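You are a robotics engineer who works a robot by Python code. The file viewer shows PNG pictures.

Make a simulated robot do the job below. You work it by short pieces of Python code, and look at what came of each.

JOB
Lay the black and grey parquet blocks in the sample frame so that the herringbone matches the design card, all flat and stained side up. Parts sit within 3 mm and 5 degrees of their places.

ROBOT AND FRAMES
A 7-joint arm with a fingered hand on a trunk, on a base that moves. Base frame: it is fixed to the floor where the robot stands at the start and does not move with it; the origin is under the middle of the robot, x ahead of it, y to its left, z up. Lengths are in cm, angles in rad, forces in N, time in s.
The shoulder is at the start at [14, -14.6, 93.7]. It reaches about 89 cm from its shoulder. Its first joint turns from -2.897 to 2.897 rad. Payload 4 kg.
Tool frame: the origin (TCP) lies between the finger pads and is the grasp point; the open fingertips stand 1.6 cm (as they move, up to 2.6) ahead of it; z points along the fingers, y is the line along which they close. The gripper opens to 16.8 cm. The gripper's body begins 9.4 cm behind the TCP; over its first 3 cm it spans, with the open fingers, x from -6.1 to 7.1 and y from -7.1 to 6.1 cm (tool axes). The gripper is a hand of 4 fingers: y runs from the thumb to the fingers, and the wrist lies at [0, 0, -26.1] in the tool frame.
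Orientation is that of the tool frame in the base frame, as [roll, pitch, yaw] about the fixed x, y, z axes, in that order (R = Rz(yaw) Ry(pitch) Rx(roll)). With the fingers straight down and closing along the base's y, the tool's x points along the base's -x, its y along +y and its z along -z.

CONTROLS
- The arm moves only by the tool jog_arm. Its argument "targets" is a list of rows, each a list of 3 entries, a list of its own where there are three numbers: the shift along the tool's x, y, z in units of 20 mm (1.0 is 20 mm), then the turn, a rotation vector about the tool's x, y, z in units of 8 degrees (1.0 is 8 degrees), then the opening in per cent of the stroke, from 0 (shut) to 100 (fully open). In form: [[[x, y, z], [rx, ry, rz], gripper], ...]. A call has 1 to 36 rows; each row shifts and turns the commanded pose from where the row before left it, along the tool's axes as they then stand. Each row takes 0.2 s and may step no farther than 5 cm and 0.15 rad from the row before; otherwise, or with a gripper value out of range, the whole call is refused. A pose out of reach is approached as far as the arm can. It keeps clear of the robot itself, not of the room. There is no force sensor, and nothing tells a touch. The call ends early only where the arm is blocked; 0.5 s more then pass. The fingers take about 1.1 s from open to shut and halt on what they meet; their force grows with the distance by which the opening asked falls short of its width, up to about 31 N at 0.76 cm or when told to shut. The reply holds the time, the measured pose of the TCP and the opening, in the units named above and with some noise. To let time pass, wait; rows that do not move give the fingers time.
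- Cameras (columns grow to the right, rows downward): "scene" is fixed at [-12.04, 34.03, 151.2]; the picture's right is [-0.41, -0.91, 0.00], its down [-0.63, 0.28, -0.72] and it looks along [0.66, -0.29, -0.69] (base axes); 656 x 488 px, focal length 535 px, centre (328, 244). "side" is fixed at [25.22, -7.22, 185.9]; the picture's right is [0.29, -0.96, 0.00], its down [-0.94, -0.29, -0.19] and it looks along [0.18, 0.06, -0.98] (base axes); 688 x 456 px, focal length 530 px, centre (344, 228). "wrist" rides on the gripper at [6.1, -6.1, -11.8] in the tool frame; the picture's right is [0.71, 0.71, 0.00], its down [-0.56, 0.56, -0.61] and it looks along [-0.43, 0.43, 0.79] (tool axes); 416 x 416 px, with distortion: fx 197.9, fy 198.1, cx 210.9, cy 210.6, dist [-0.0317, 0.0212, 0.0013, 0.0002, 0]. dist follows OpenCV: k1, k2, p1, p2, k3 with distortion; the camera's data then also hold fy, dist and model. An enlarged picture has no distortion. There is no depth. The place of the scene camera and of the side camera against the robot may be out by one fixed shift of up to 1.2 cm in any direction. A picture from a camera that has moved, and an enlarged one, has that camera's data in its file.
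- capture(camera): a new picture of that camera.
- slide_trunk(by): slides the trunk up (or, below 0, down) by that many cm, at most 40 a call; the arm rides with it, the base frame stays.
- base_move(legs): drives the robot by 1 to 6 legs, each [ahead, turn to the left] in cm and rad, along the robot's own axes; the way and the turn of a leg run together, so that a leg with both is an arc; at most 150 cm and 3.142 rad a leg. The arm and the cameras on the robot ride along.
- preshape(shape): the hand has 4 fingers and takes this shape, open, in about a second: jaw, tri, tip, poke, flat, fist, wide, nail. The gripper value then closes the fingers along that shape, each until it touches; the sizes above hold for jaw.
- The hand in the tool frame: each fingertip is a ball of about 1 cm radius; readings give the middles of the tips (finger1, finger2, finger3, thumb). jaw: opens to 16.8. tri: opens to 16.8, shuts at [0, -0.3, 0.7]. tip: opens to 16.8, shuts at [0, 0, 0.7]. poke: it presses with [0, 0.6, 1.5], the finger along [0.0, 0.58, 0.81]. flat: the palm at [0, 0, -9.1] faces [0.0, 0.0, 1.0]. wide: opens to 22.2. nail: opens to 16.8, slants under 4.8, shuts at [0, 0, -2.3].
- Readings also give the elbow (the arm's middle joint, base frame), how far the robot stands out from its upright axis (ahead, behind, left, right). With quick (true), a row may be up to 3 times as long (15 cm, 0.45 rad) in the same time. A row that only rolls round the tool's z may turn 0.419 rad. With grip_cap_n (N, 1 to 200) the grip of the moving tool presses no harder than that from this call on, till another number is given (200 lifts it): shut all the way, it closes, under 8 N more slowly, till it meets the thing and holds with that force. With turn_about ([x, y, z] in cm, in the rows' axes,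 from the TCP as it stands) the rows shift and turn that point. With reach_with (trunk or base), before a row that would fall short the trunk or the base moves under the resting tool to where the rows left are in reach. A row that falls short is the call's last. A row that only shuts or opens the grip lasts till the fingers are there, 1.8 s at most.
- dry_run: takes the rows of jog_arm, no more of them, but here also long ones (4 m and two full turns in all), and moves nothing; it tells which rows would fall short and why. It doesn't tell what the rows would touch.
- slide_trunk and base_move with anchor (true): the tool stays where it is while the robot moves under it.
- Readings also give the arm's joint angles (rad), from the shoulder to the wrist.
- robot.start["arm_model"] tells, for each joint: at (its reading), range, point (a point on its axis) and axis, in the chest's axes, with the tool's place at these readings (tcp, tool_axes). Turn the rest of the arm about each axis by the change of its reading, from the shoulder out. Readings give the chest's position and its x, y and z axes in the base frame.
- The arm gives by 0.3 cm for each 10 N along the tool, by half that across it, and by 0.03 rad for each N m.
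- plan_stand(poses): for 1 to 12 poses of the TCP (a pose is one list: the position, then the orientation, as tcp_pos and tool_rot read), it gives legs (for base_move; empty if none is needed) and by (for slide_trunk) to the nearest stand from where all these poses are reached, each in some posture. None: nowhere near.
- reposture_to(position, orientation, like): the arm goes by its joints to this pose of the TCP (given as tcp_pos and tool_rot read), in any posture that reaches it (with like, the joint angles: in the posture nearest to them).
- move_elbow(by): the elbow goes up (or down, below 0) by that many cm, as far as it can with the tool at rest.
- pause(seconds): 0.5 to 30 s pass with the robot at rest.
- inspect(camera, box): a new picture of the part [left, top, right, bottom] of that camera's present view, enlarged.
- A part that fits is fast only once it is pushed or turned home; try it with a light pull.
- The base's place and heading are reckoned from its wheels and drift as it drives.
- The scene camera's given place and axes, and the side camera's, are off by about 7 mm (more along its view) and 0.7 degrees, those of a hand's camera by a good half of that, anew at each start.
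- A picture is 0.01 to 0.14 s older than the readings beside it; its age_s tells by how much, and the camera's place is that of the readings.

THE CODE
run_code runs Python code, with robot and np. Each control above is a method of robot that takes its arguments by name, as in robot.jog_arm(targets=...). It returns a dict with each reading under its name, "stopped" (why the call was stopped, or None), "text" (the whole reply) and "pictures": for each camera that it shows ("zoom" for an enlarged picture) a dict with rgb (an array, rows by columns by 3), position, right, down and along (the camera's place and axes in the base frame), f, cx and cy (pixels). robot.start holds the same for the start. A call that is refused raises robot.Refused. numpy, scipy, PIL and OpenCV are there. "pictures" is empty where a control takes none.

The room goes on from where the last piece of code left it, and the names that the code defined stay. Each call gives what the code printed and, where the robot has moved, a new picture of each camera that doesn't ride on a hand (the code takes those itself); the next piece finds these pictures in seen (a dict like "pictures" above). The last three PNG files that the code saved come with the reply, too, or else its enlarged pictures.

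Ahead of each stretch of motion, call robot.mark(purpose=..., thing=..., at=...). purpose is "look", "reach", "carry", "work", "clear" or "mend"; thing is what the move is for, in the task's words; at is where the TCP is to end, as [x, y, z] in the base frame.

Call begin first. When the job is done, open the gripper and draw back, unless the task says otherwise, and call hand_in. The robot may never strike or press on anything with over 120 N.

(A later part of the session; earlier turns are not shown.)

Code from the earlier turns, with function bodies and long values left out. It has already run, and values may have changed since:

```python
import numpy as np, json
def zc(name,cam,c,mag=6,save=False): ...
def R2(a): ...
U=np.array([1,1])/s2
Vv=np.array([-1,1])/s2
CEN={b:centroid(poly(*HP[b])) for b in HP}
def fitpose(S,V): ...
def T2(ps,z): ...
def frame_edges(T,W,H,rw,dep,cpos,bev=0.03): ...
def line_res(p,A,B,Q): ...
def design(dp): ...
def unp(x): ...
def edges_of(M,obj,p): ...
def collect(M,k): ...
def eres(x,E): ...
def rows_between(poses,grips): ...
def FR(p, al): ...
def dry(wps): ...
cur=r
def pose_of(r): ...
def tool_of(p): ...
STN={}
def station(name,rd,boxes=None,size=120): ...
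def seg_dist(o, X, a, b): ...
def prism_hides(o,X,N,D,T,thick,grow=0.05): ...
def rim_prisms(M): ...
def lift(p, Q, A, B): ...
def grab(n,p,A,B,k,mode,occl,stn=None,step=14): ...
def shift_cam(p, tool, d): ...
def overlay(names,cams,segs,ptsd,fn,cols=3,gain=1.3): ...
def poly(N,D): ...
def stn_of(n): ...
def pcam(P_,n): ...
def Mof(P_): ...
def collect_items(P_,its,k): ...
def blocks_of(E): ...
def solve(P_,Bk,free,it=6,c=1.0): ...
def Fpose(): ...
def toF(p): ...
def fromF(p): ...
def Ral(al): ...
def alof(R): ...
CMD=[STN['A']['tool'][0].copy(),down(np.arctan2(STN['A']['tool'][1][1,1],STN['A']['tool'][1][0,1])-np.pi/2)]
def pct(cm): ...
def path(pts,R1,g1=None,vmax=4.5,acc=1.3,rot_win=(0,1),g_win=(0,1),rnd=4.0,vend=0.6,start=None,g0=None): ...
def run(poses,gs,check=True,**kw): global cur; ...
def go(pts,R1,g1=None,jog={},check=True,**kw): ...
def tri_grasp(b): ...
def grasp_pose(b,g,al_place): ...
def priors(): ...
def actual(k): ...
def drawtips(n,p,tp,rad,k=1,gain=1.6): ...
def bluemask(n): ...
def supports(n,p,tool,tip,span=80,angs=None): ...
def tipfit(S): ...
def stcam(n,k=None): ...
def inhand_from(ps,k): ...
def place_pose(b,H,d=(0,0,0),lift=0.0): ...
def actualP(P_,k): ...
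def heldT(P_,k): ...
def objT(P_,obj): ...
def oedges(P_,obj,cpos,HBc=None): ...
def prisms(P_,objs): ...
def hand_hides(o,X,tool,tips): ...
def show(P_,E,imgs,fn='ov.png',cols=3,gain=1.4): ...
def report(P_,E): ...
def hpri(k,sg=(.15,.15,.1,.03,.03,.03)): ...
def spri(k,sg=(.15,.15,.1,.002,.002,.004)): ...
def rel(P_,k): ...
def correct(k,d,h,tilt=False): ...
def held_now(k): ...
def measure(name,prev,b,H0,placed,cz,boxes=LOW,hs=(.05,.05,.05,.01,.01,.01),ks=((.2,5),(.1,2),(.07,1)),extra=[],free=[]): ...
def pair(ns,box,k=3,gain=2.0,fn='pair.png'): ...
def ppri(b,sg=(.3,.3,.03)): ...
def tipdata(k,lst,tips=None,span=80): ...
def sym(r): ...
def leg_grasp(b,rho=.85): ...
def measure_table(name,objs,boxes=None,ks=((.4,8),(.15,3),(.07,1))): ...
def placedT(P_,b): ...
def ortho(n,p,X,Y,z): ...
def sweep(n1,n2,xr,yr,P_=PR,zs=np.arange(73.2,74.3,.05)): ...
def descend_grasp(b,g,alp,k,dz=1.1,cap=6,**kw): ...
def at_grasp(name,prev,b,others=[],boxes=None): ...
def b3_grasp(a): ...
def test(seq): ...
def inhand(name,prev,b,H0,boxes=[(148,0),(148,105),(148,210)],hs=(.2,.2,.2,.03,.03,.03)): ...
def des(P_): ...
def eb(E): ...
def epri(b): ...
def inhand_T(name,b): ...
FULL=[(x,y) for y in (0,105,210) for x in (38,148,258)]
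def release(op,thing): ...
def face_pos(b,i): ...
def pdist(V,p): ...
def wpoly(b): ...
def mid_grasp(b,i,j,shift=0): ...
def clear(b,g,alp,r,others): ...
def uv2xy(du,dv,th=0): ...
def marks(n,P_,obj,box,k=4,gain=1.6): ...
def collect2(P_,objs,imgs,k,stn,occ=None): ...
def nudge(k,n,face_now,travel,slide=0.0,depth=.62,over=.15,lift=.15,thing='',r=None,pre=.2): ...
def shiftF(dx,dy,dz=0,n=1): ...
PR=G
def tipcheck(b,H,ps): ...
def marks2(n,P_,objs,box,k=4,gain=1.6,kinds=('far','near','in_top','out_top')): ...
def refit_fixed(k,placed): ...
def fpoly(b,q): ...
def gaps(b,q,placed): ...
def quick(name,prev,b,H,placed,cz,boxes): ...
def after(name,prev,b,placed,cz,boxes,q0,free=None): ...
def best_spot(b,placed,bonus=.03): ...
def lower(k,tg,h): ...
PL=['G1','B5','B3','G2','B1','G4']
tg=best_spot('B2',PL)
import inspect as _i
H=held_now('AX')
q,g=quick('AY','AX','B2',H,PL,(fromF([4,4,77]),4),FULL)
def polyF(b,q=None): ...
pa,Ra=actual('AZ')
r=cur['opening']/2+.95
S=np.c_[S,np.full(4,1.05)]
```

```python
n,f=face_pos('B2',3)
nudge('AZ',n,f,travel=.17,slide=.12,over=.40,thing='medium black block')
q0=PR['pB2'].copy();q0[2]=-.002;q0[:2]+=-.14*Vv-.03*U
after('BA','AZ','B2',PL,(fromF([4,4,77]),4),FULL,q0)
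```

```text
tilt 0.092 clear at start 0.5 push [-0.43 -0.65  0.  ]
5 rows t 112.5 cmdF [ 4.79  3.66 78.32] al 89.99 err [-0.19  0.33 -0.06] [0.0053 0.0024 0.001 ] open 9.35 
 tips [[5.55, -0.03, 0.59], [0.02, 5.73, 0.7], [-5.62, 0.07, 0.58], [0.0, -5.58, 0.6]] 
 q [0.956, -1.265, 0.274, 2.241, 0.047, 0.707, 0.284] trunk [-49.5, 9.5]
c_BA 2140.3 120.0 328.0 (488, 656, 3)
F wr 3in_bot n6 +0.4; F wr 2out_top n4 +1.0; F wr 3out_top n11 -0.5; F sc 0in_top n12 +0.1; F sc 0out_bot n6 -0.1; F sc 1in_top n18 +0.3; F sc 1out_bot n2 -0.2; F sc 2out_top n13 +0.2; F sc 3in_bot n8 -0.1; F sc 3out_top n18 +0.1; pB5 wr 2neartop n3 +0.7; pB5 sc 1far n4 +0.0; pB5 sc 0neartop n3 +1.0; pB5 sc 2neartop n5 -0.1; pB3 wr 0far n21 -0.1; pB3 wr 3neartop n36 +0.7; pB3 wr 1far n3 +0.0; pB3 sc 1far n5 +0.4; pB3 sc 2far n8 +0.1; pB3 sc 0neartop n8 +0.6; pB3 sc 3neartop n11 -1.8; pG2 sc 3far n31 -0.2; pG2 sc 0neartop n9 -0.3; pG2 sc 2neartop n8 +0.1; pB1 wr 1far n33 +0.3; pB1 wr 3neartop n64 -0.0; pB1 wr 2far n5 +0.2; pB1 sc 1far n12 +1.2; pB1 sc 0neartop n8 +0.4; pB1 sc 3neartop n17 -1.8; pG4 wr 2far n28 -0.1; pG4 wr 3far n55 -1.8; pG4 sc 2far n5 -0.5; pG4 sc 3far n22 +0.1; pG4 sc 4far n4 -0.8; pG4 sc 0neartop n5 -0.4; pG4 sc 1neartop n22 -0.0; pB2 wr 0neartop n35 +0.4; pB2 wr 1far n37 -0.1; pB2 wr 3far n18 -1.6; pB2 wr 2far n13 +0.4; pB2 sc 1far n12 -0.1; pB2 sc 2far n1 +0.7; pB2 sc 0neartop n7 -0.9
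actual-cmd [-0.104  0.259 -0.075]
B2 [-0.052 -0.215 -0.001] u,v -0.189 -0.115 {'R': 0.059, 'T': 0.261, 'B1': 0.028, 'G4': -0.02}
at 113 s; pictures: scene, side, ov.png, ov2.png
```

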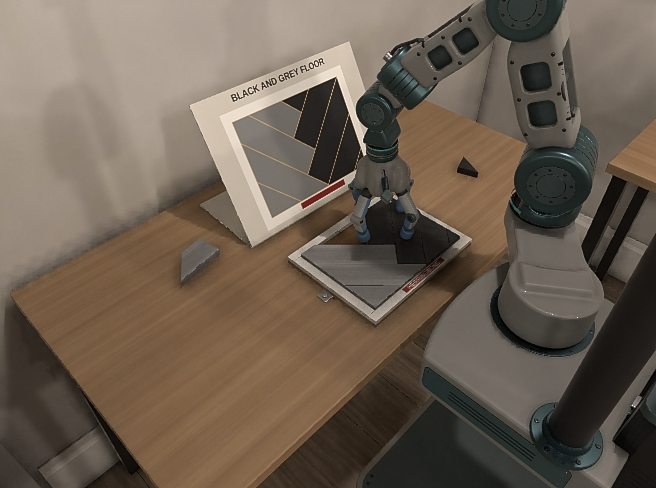

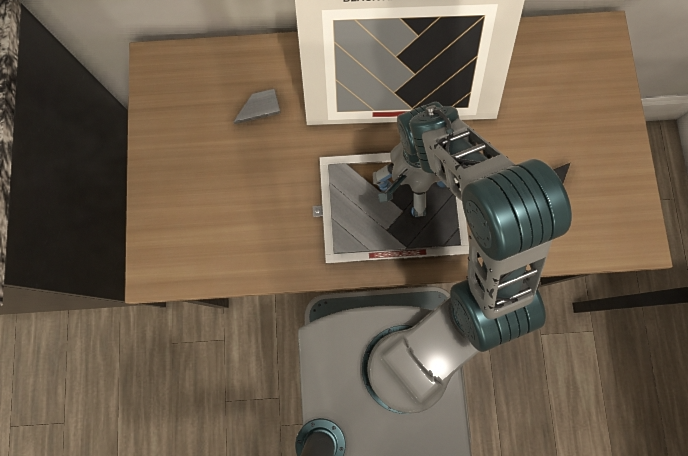

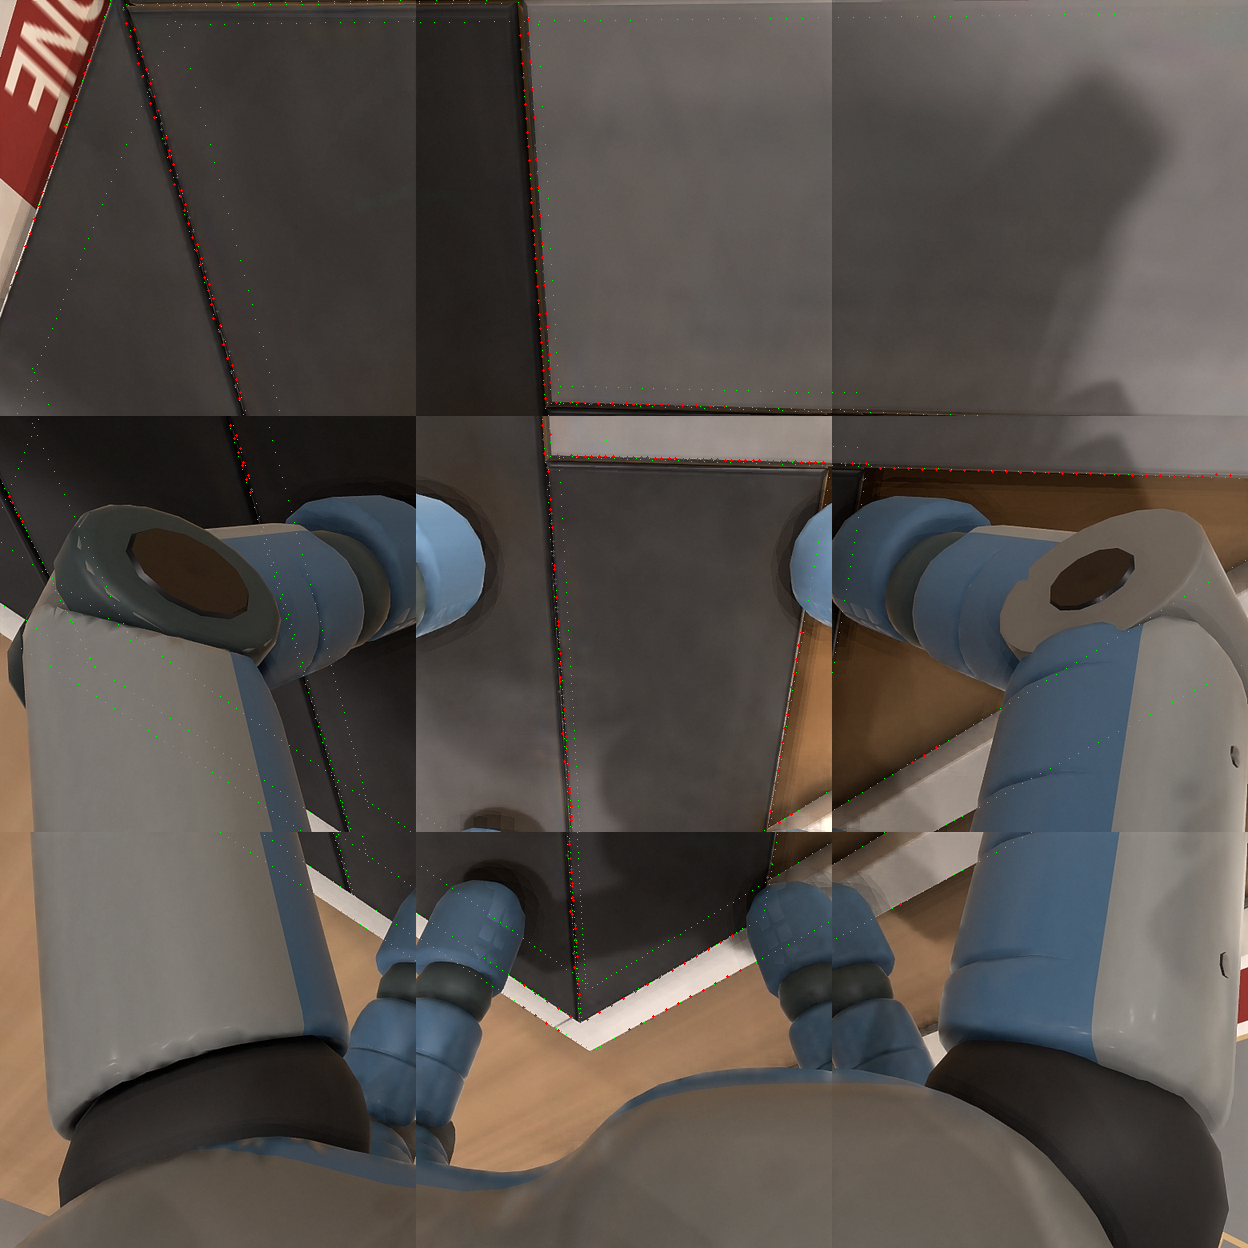

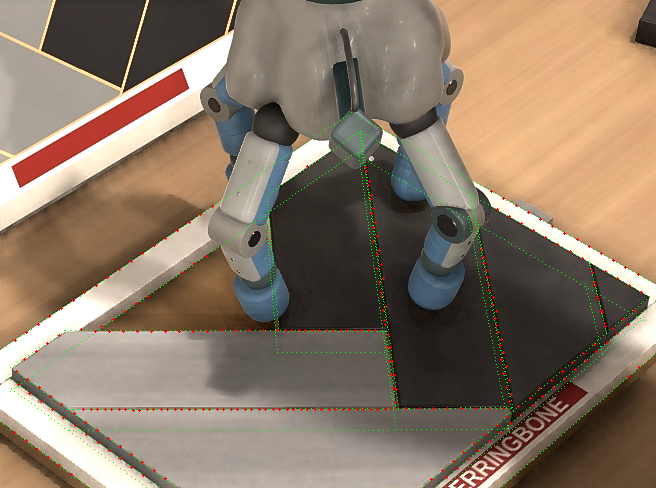

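```python
PL.append('B2')
for b in PL: print(b,PR['p'+b].round(3))
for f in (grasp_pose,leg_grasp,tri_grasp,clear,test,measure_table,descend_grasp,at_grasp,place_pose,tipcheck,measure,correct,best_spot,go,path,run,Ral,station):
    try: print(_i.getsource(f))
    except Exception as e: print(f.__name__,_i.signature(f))
```

```text
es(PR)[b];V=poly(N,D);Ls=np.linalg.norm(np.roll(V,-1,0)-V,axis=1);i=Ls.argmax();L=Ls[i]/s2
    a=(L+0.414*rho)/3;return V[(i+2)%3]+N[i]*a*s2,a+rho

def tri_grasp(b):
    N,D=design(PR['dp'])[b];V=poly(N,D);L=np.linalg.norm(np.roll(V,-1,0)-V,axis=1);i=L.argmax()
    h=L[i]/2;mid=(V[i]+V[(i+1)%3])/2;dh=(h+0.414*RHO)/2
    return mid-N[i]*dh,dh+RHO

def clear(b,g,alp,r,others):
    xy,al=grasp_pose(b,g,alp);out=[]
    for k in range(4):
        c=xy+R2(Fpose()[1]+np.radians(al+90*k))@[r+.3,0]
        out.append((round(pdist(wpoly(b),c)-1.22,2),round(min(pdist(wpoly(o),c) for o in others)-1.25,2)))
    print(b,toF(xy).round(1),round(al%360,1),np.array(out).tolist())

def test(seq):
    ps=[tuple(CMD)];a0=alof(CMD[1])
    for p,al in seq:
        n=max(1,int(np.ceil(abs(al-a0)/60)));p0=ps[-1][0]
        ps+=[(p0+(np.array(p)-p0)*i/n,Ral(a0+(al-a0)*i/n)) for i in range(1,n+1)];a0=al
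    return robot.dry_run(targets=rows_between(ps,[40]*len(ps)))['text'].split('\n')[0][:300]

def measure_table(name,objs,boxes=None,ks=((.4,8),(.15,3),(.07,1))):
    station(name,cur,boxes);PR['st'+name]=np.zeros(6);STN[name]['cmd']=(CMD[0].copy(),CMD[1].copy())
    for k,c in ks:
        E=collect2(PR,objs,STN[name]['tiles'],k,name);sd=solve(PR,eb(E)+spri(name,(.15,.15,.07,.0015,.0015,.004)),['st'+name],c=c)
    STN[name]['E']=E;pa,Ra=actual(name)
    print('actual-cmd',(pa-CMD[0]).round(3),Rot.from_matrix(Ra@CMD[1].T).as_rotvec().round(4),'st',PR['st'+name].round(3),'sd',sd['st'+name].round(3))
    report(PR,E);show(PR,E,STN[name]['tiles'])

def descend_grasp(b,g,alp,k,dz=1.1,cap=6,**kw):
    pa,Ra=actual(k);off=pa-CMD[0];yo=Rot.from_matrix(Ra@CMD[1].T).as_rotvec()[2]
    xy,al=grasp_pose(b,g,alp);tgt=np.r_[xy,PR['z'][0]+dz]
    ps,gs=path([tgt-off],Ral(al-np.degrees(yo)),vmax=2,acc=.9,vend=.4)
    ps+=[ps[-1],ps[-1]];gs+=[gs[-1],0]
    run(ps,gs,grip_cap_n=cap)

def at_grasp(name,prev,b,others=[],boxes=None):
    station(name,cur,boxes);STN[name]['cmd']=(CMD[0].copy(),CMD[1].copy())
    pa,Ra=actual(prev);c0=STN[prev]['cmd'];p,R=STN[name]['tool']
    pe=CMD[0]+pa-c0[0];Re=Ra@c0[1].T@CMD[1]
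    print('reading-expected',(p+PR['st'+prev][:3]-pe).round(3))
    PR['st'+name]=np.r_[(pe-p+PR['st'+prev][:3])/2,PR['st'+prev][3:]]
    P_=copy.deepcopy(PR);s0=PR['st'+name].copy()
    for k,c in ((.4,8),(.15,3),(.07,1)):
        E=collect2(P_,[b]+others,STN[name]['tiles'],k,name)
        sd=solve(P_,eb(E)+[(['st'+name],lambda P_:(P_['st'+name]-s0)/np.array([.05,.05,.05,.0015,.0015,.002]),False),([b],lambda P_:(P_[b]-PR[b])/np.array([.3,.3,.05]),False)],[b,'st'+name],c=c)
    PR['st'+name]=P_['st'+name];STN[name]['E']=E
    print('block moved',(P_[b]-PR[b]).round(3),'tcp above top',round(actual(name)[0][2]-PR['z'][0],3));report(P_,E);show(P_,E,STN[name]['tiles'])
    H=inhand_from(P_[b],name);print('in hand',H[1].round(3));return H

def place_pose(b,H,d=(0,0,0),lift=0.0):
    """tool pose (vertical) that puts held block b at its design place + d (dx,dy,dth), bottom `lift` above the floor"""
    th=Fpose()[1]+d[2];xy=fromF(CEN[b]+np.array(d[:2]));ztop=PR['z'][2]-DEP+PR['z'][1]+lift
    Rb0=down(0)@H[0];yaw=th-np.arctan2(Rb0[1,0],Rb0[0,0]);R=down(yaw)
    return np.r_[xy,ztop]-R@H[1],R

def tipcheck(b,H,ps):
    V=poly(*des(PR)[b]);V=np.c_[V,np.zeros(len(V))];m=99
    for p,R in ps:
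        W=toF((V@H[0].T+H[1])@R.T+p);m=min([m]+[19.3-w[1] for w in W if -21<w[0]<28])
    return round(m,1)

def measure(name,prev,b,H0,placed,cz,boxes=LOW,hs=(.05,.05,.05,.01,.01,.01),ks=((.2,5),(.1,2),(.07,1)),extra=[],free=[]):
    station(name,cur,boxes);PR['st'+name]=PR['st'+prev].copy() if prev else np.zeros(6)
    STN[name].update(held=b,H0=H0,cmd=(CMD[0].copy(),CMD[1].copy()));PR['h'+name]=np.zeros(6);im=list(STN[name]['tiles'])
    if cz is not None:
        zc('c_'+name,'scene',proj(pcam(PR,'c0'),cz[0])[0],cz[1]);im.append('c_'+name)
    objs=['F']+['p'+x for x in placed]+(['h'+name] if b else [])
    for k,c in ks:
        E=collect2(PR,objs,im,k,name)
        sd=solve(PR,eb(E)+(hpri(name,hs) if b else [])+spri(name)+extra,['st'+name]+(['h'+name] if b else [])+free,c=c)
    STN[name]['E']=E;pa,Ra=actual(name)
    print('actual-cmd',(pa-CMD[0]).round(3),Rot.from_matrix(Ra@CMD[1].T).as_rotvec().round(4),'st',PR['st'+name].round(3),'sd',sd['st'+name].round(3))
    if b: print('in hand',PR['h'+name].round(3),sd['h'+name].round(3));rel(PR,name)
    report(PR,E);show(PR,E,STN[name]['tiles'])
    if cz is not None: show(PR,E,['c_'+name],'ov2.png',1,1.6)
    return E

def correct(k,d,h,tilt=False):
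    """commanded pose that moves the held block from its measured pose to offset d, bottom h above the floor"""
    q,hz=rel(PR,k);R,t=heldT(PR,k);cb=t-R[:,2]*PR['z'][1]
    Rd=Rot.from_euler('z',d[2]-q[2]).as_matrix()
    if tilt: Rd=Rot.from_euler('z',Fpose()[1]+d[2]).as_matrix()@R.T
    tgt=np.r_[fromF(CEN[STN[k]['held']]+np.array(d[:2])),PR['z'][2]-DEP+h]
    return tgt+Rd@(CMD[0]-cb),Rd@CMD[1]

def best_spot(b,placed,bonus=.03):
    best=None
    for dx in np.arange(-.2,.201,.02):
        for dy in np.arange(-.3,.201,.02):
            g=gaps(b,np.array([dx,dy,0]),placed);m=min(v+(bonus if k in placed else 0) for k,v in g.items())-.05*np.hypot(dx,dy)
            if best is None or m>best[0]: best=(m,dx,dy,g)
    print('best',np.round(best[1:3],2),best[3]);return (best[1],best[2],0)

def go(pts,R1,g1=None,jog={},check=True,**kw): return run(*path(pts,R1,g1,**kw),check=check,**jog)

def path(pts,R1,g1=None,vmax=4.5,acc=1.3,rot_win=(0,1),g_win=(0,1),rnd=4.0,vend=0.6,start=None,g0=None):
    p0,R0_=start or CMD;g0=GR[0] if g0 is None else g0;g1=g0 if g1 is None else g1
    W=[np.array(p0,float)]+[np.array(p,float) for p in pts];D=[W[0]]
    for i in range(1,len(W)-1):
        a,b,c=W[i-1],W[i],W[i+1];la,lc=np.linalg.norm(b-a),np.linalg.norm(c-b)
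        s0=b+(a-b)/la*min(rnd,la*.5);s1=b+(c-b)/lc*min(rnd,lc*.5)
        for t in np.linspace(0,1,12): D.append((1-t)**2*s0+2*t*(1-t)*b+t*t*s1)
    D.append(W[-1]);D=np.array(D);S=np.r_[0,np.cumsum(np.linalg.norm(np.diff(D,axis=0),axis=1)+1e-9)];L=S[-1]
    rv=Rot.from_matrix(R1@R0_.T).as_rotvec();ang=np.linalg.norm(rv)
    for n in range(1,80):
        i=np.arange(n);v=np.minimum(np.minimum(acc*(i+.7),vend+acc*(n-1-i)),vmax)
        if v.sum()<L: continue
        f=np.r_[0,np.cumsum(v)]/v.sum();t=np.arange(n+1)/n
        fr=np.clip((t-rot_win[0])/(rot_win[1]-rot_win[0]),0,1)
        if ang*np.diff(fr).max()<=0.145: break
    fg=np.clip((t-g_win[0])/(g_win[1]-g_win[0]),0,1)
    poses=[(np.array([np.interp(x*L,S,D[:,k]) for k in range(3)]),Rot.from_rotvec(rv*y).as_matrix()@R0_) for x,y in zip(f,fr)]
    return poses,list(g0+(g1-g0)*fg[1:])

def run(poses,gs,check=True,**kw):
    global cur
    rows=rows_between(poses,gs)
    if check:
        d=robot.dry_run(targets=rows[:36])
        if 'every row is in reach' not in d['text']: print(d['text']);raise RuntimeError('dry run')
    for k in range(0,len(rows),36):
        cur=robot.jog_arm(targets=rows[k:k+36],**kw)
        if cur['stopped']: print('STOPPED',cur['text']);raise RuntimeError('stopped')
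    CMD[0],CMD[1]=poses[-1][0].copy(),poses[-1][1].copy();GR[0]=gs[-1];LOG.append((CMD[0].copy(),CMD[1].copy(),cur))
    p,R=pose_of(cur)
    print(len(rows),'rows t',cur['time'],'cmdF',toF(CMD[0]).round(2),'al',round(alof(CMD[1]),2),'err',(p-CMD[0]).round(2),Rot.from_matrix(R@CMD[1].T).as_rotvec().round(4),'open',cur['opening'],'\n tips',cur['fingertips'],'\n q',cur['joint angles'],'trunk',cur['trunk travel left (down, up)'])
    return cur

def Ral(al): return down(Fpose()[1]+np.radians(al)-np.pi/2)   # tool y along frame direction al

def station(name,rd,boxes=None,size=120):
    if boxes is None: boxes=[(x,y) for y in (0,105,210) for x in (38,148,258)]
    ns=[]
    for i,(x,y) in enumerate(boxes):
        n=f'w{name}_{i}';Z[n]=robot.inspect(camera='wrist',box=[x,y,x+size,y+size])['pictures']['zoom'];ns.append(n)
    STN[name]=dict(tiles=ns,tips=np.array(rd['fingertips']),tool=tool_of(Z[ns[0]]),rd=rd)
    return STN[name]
at 113 s; pictures: none, as the robot has not moved
```

```python
for b in PL: print(b,PR['p'+b].round(3))
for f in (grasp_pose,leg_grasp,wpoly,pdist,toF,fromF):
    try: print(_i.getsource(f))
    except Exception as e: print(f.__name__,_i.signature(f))
print(toF(np.c_[wpoly('G3'),np.full(4,75.4)]).round(2), toF(np.c_[wpoly('B4'),np.full(3,75.4)]).round(2))
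for k,s in STN.items():
    if s.get('held') in ('G1','B5','B3'): print(k,s['held'],round(alof(s['cmd'][1]),1),s['tips'].tolist(),s['H0'][1].round(2))
zc('s_y','side',(262,110),6,True)
```

```text
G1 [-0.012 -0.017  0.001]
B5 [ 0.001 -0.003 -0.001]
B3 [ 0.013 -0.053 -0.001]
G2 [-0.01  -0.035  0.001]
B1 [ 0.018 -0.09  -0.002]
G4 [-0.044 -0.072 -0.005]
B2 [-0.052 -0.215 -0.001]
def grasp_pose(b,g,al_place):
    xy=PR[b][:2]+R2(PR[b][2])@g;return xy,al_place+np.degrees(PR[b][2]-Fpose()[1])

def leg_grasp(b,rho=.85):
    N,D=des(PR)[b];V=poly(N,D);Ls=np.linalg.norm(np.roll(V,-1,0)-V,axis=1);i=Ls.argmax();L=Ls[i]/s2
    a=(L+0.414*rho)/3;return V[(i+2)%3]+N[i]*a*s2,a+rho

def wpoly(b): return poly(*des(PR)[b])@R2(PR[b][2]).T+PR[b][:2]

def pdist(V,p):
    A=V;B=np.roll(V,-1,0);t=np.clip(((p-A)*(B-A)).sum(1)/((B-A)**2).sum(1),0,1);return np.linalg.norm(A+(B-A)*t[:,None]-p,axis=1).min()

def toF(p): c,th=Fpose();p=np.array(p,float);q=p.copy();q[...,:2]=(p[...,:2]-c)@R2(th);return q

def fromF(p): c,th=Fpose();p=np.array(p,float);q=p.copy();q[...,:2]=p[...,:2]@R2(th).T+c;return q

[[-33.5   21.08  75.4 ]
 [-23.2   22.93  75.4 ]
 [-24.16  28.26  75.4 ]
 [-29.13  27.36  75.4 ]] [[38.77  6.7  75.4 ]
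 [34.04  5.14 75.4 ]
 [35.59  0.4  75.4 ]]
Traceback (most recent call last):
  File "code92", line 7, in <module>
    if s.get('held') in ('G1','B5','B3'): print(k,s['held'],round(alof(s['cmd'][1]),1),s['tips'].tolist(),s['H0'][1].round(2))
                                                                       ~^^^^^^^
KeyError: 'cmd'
at 113 s; pictures: none, as the robot has not moved
```

```python
for k,s in STN.items():
    if s.get('held') in ('G1','B5','B3'): print(k,s['held'],s['tips'].tolist(),s['H0'][1].round(2),PR['h'+k].round(3))
zc('s_y','side',(275,115),5,True)
zc('c_y','scene',(215,245),5,True)
```

```text
D G1 [[2.92, 0.07, 0.65], [-0.02, 3.18, 0.69], [-3.72, 0.05, 0.66], [-0.01, -3.14, 0.57]] [-1.15  0.12  0.67] [-0.208 -0.003 -0.044  0.     0.001  0.007]
E G1 [[2.92, 0.07, 0.65], [-0.02, 3.18, 0.69], [-3.72, 0.05, 0.66], [-0.01, -3.14, 0.57]] [-1.36  0.12  0.63] [-0.083 -0.01   0.054 -0.011  0.028 -0.006]
O B5 [[1.89, 0.05, 0.64], [0.02, 2.04, 0.61], [-1.97, -0.03, 0.63], [-0.02, -2.1, 0.6]] [-0.03 -0.09  0.56] [-0.021 -0.003 -0.046 -0.    -0.     0.002]
P B5 [[1.89, 0.05, 0.64], [0.02, 2.04, 0.61], [-1.97, -0.03, 0.63], [-0.02, -2.1, 0.6]] [-0.05 -0.09  0.51] [-0.009  0.005 -0.009 -0.    -0.     0.001]
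U B3 [[4.69, -0.01, 0.76], [0.08, 4.83, 0.64], [-4.35, 0.03, 0.61], [0.0, -4.5, 0.71]] [-0.07 -0.06  1.01] [-0.023 -0.02   0.108 -0.029  0.001 -0.004]
V B3 [[4.69, -0.01, 0.76], [0.08, 4.83, 0.64], [-4.37, -0.06, 0.7], [0.0, -4.5, 0.71]] [-0.07 -0.09  0.99] [-0.087 -0.016 -0.074 -0.002  0.004  0.004]
W B3 [[4.69, -0.01, 0.76], [0.08, 4.83, 0.64], [-4.37, -0.06, 0.7], [0.0, -4.5, 0.71]] [-0.07 -0.11  0.95] [ 0.008  0.018 -0.024  0.005  0.005 -0.001]
s_y 2640.7 688.0 788.9 (456, 688, 3)
c_y 2664.4 888.2 239.0 (488, 656, 3)
at 113 s; pictures: s_y.png, c_y.png
```

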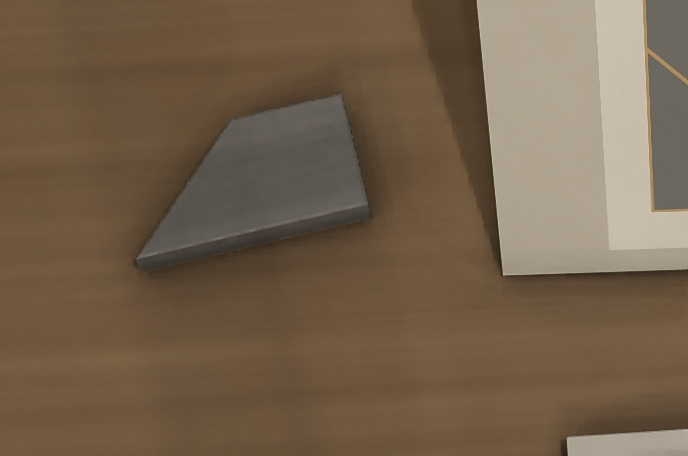

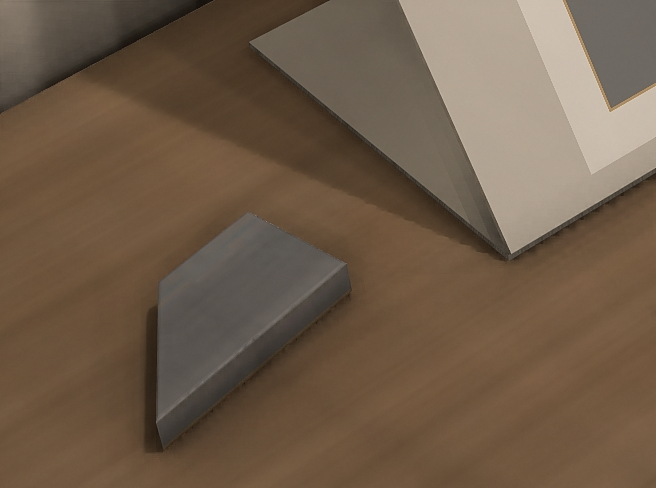

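```python
gG3=3.75*U+6.68*Vv-CEN['G3'];print(gG3)
xy,al=grasp_pose('G3',gG3,45);print(toF(xy),al)
clear('G3',gG3,45,5.6,['B4'])
al=al%360
p0=CMD[0].copy();back=np.r_[R2(Fpose()[1])@(Vv*.6),0]
f=toF(xy)
pts=[p0+back+[0,0,4],fromF([-27,9,83]),fromF([f[0]-1.6,f[1]-1.5,82.3]),np.r_[xy,79.5]]
print(test([(pts[0],90),(pts[1],al),(pts[2],al),(pts[3],al),(np.r_[xy,76.2],al)]))
ps,gs=path(pts,Ral(al),pct(2*(5.6-.95)),g_win=(.2,.8),rot_win=(.12,.9),rnd=6)
print(np.array([toF(p) for p,R in ps]).round(1).tolist())
```

```text
[1.09066298 0.55918075]
[-27.43622792  25.77759032] 100.22677155284187
G3 [-27.4  25.8] 100.2 [[2.82, 66.63], [0.65, 68.82], [1.13, 60.97], [1.01, 58.49]]
every row is in reach
[[4.8, 3.7, 78.3], [4.7, 3.8, 79.2], [4.1, 4.0, 81.2], [1.0, 4.6, 82.3], [-3.4, 5.3, 82.5], [-7.7, 6.0, 82.6], [-12.0, 6.7, 82.7], [-16.4, 7.3, 82.8], [-20.7, 8.0, 82.9], [-24.8, 9.5, 82.9], [-27.3, 13.0, 82.8], [-28.1, 17.3, 82.6], [-28.6, 21.7, 82.3], [-28.5, 24.6, 81.4], [-27.7, 25.5, 80.0], [-27.4, 25.8, 79.5]]
at 113 s; pictures: scene, side
```

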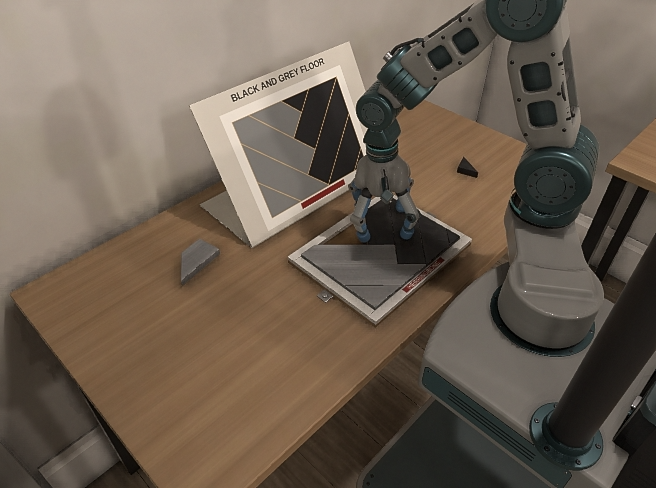

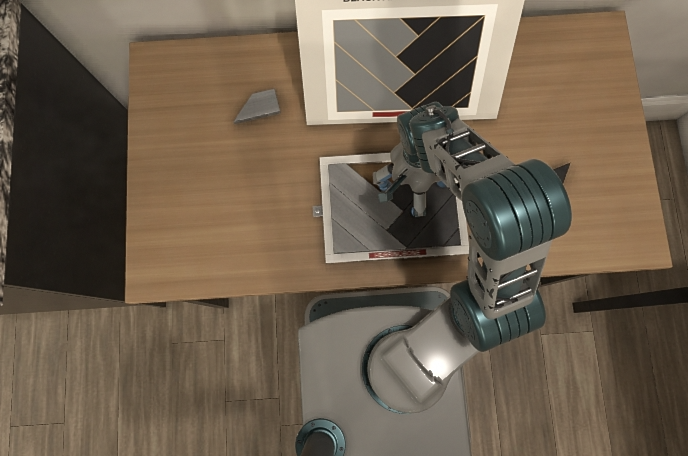

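```python
robot.mark(purpose='reach',thing='small grey block',at=np.r_[xy,76.25].round(1).tolist())
run(ps,gs)
measure_table('BB',['G3'],FULL)
zc('c_y','scene',(215,215),3.5,True)
```

```text
15 rows t 115.9 cmdF [-27.44  25.78  79.5 ] al 100.23 err [-0.14  0.38 -0.01] [ 0.      0.0019 -0.0045] open 9.32 
 tips [[5.6, 0.03, 0.67], [0.05, 5.57, 0.63], [-5.62, 0.07, 0.58], [0.0, -5.58, 0.6]] 
 q [0.105, -0.675, 0.934, 1.054, -0.003, 1.154, 0.41] trunk [-49.5, 9.5]
actual-cmd [ 0.026  0.245 -0.148] [ 0.0004  0.0015 -0.0043] st [ 0.273  0.091 -0.072  0.    -0.     0.002] sd [0.012 0.008 0.015 0.001 0.001 0.001]
G3 wr 0near n32 +0.6; G3 wr 3far n26 +0.0; G3 wr 0neartop n23 -0.9; G3 wr 1far n14 +0.0; G3 wr 2far n12 +0.1
c_y 1877.0 722.7 344.0 (488, 656, 3)
at 116 s; pictures: scene, side, ov.png, c_y.png
```

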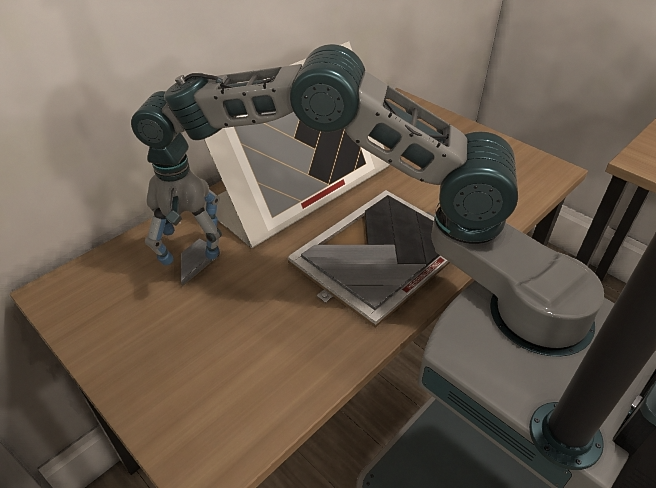

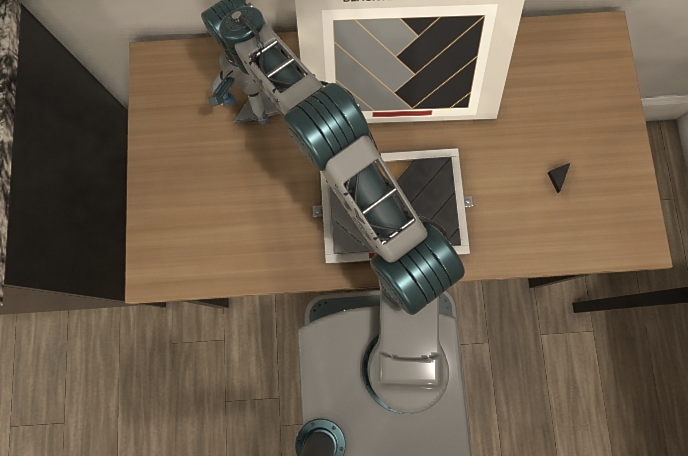

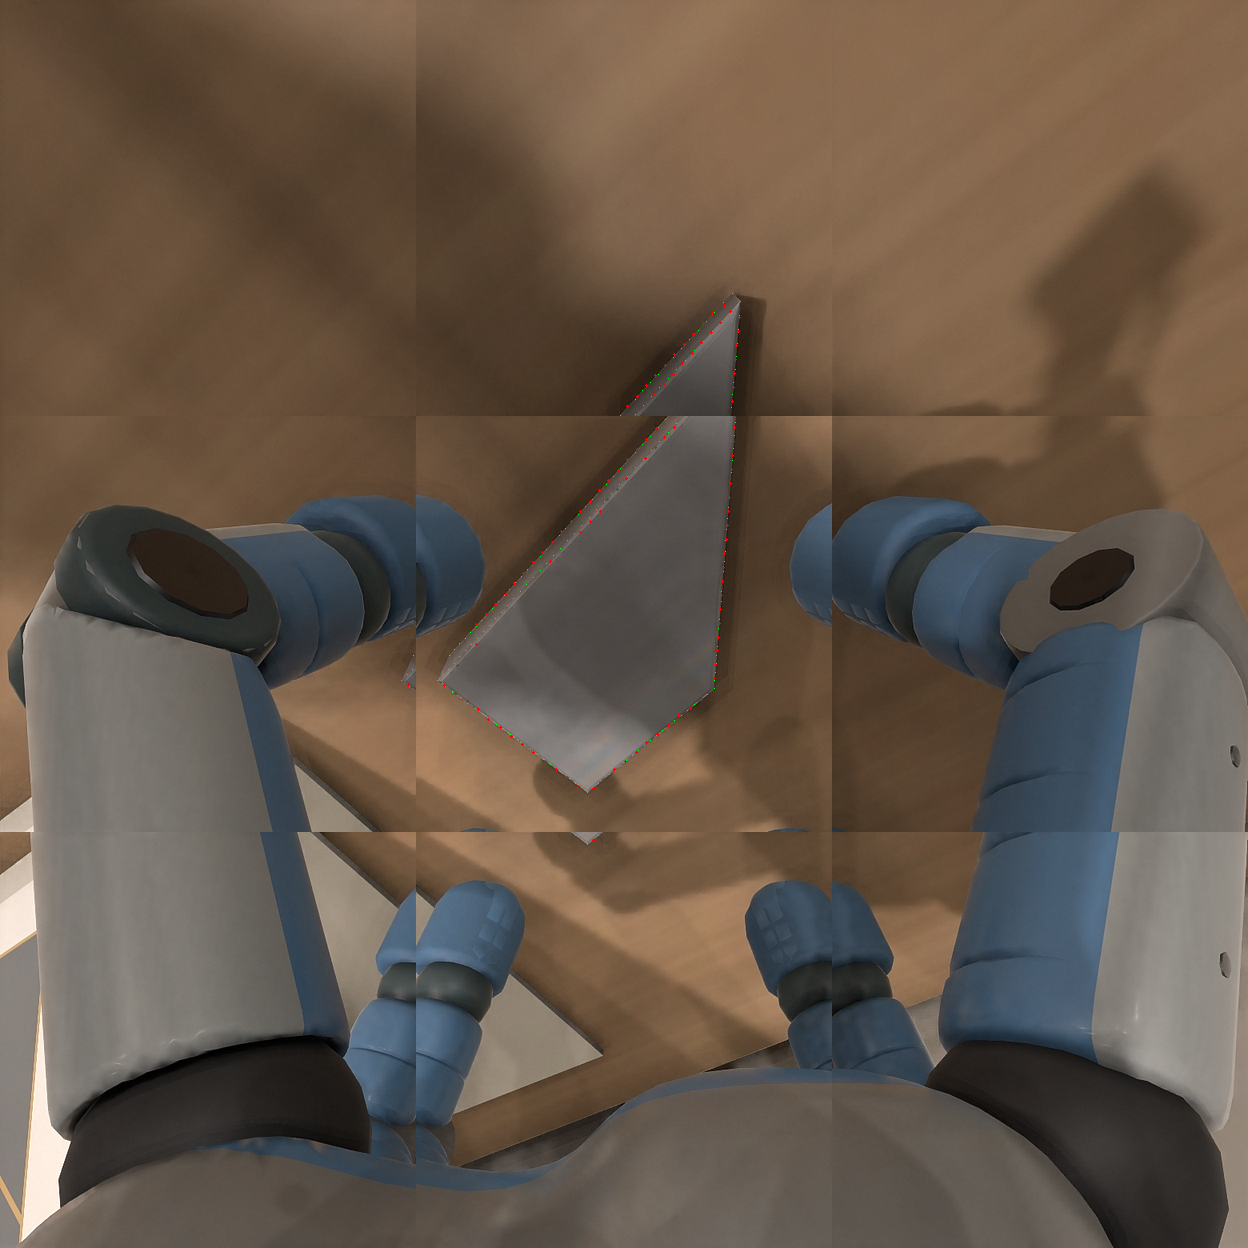

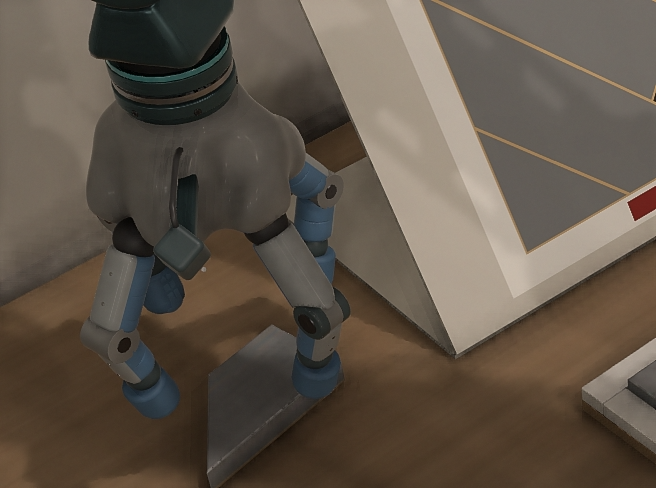

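```python
descend_grasp('G3',gG3,45,'BB',dz=.82,cap=6)
HELD=at_grasp('BC','BB','G3',[],FULL)
```

```text
6 rows t 118.5 cmdF [-27.22  25.67  76.37] al 100.47 err [-0.02  0.23  0.07] [-0.0003  0.0005 -0.0048] open 6.78 
 tips [[4.52, 0.05, 0.76], [-0.04, 3.77, 0.63], [-4.53, -0.07, 0.73], [-0.02, -4.37, 0.69]] 
 q [0.148, -0.726, 0.993, 1.052, -0.002, 1.094, 0.407] trunk [-49.5, 9.5]
reading-expected [0.239 0.09  0.108]
block moved [0.155 0.082 0.035] tcp above top 0.979
G3 wr 0near n26 +0.8; G3 wr 3far n23 -0.0; G3 wr 0neartop n32 -1.2; G3 wr 1far n14 -0.1; G3 wr 2far n17 -0.0
in hand [ 0.394 -1.111  0.979]
at 119 s; pictures: scene, side, ov.png
```

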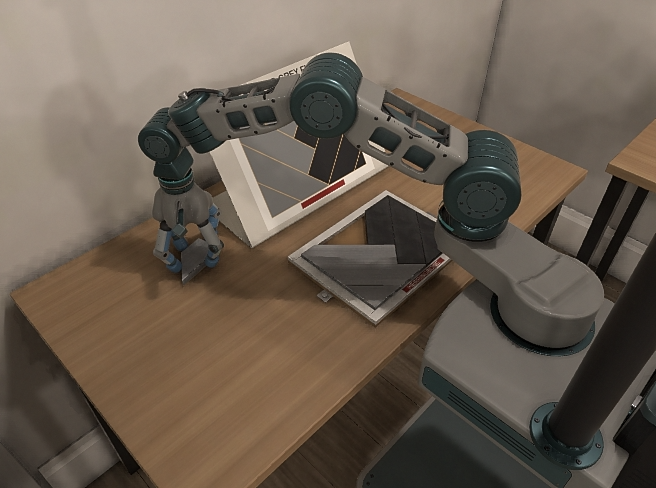

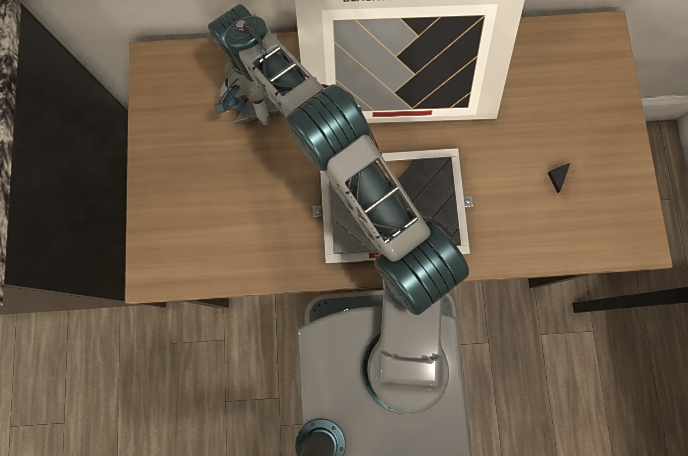

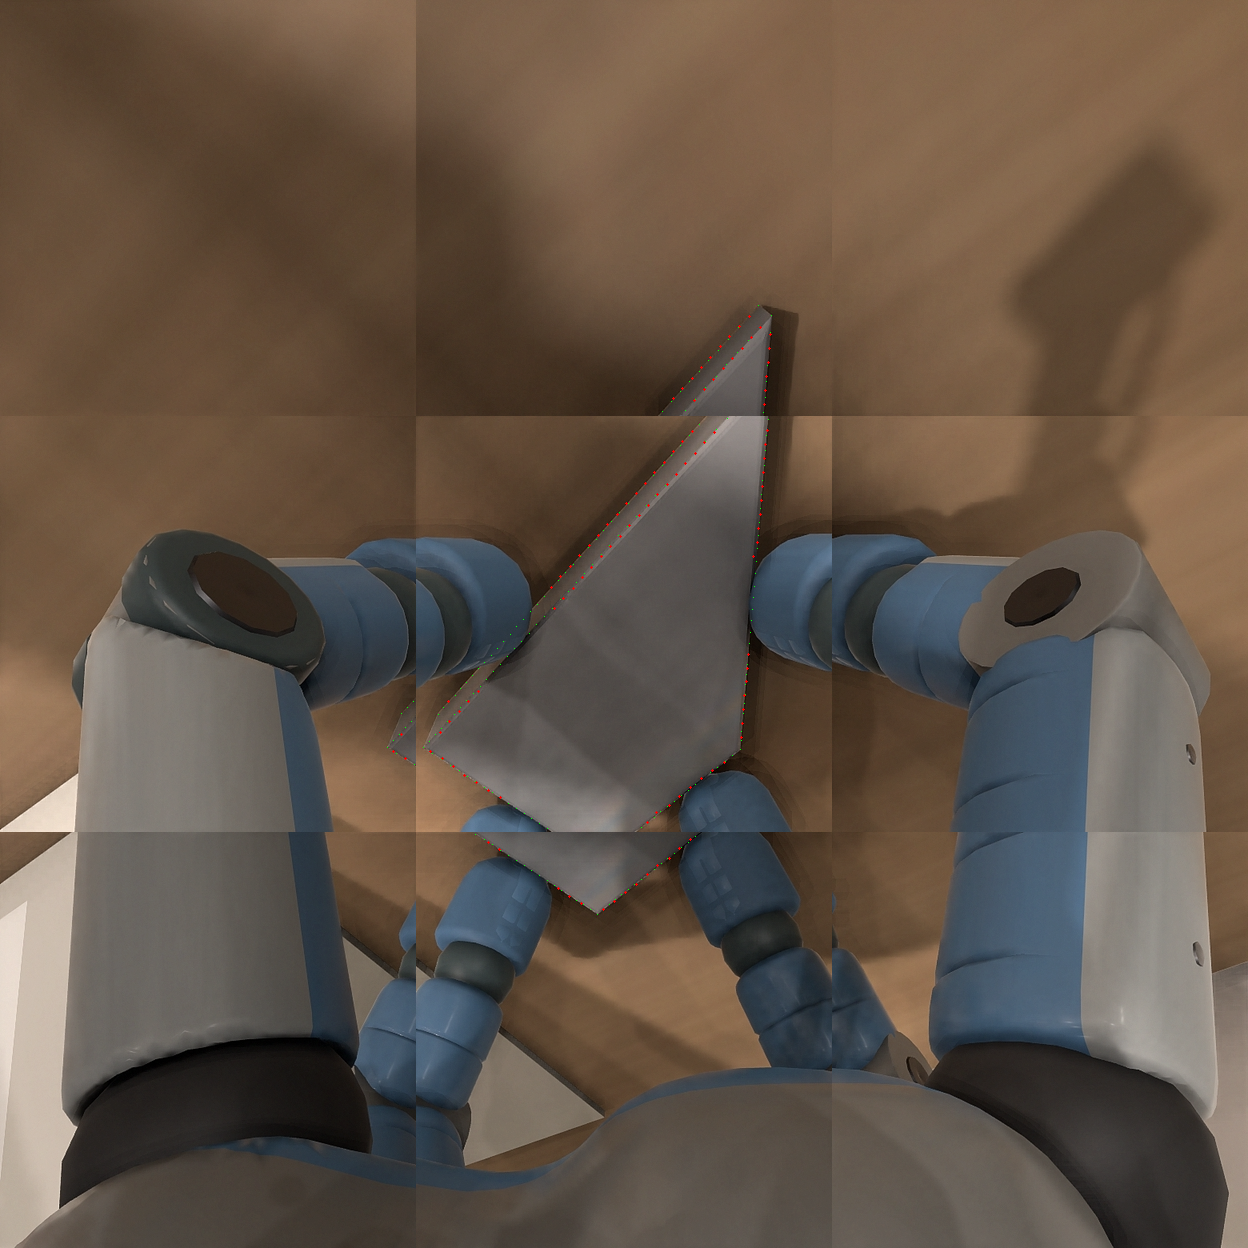

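```python
tg=best_spot('G3',PL)
pp,Rp=place_pose('G3',HELD,(0.0,-0.08,0),lift=2.35);print(toF(pp),alof(Rp))
p0=CMD[0].copy();f0=toF(p0)
pts=[fromF([f0[0]-.6,f0[1]-.8,f0[2]+4.2]),fromF([-25.5,8.5,82.5]),np.r_[pp[:2],82.6],pp]
ps,gs=path(pts,Rp,rot_win=(.25,.85),rnd=6,acc=1.1,vmax=4.2)
print(np.array([np.r_[toF(p),alof(R)] for p,R in ps]).round(1).tolist(),tipcheck('G3',HELD,ps))
print(robot.dry_run(targets=rows_between(ps,gs))['text'][:200])
```

```text
best [ 0.04 -0.08] {'T': 0.126, 'G4': 0.088, 'B2': 0.094}
[-2.08388747  7.21096526 79.52765024] 43.28306503408835
[[-27.2, 25.7, 76.4, 100.5], [-27.3, 25.5, 77.1, 100.5], [-27.6, 25.1, 78.9, 100.5], [-27.5, 22.7, 80.5, 100.5], [-26.9, 18.7, 81.3, 97.1], [-26.4, 14.6, 81.8, 90.3], [-25.0, 10.7, 82.2, 83.5], [-21.5, 8.5, 82.5, 76.6], [-17.4, 8.1, 82.5, 69.8], [-13.2, 7.8, 82.6, 63.0], [-9.0, 7.6, 82.6, 56.2], [-5.1, 7.4, 82.5, 49.4], [-2.4, 7.2, 81.7, 43.3], [-2.1, 7.2, 80.1, 43.3], [-2.1, 7.2, 79.5, 43.3]] 9.0
every row is in reach
fingertips at the last pose, as now bent (base frame): [[61.9, 0.1, 78.8], [62.4, -5.3, 78.8], [57.9, -8.1, 78.8], [55.9, -2.1, 78.8]]
at 119 s; pictures: scene, side
```

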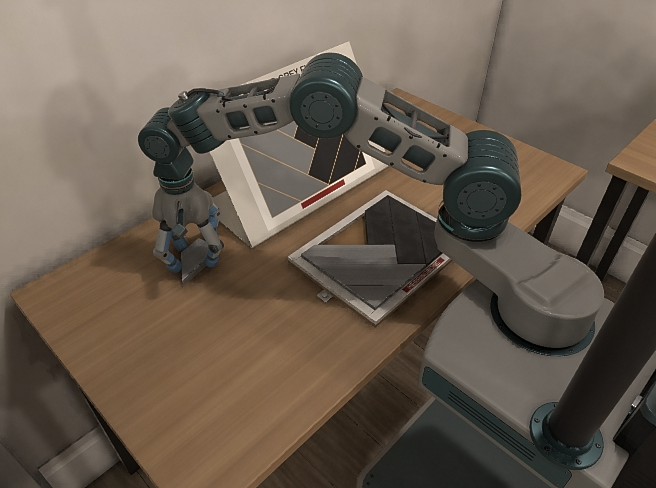

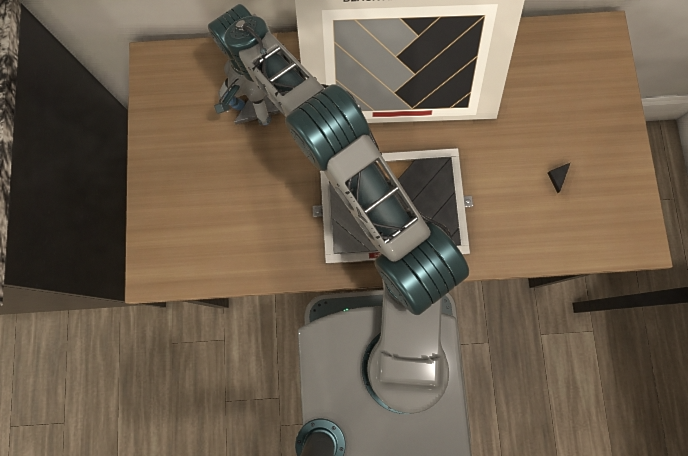

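```python
robot.mark(purpose='carry',thing='small grey block',at=pp.round(1).tolist())
run(ps,gs,check=False)
E=measure('BD','X0','G3',HELD,PL,(fromF([-1,5,77]),4),boxes=FULL,hs=(.03,.03,.03,.01,.01,.01),ks=((.35,8),(.15,3),(.07,1)))
```

```text
14 rows t 122.5 cmdF [-2.08  7.21 79.53] al 43.28 err [-0.21  0.26 -0.08] [0.0034 0.0001 0.0004] open 0.02 
 tips [[1.51, -0.03, 0.69], [-0.03, 0.75, 0.8], [-1.37, -0.02, 0.89], [0.0, -0.89, 0.85]] 
 q [0.796, -1.203, 0.267, 2.19, -0.003, 0.681, 1.232] trunk [-49.5, 9.5]
c_BD 2140.3 200.0 292.0 (488, 656, 3)
actual-cmd [-0.089  0.183 -0.054] [ 0.0069 -0.0039  0.0035] st [ 0.079 -0.14   0.047  0.005 -0.003  0.003] sd [0.005 0.004 0.007 0.001 0.001 0.   ]
in hand [-0.351 -0.041  0.059 -0.02  -0.022  0.001] [0.008 0.009 0.026 0.004 0.006 0.002]
G3 bottom offset [ 0.043 -0.375] turn 0.0023 bottom above floor [2.09 2.25 2.36 2.28]
F wr 3out_top n57 -0.0; F wr 1out_top n16 -0.1; F sc 0in_top n17 +0.1; F sc 0out_bot n15 -0.2; F sc 1in_top n16 +0.4; F sc 1out_bot n4 -0.5; F sc 2out_top n17 +0.1; F sc 3out_top n11 +0.1; pG1 sc 2far n16 -0.1; pG1 sc 0neartop n3 -0.0; pG1 sc 1neartop n2 +0.5; pB3 wr 0far n13 -0.6; pB3 wr 1far n1 -0.5; pB3 wr 3neartop n11 -1.2; pB3 sc 2far n7 +0.1; pB3 sc 0neartop n5 +0.6; pB3 sc 3neartop n15 -1.8; pG2 wr 0far n34 +0.3; pG2 wr 3neartop n67 +1.2; pG2 wr 2far n7 +1.9; pG2 sc 3far n31 -0.3; pG2 sc 0neartop n10 -0.2; pG2 sc 1neartop n16 +0.9; pG2 sc 2neartop n9 +0.1; pB1 wr 0far n11 +0.4; pB1 wr 3neartop n12 +0.0; pB1 wr 1far n11 +2.4; pB1 sc 1far n15 +1.1; pB1 sc 2far n8 -0.3; pB1 sc 0neartop n8 +0.3; pB1 sc 3neartop n19 -1.8; pG4 wr 1far n56 -0.4; pG4 wr 0far n17 -0.1; pG4 wr 4far n19 -1.8; pG4 wr 2far n5 +3.0; pG4 sc 2far n5 -0.5; pG4 sc 3far n22 -0.0; pG4 sc 4far n4 -0.8; pG4 sc 0neartop n5 -0.4; pG4 sc 1neartop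 n23 +0.3; pB2 wr 1far n4 +2.3; pB2 wr 3neartop n1 -1.4; pB2 sc 1far n14 +0.6; pB2 sc 2far n2 +0.6; pB2 sc 0neartop n7 -0.8; hBD wr 0near n28 -0.1; hBD wr 3far n18 -0.4; hBD wr 0neartop n27 -0.5; hBD sc 0near n6 +0.6; hBD sc 3far n5 -0.6; hBD sc 0neartop n6 +1.4
at 122 s; pictures: scene, side, ov.png, ov2.png
```

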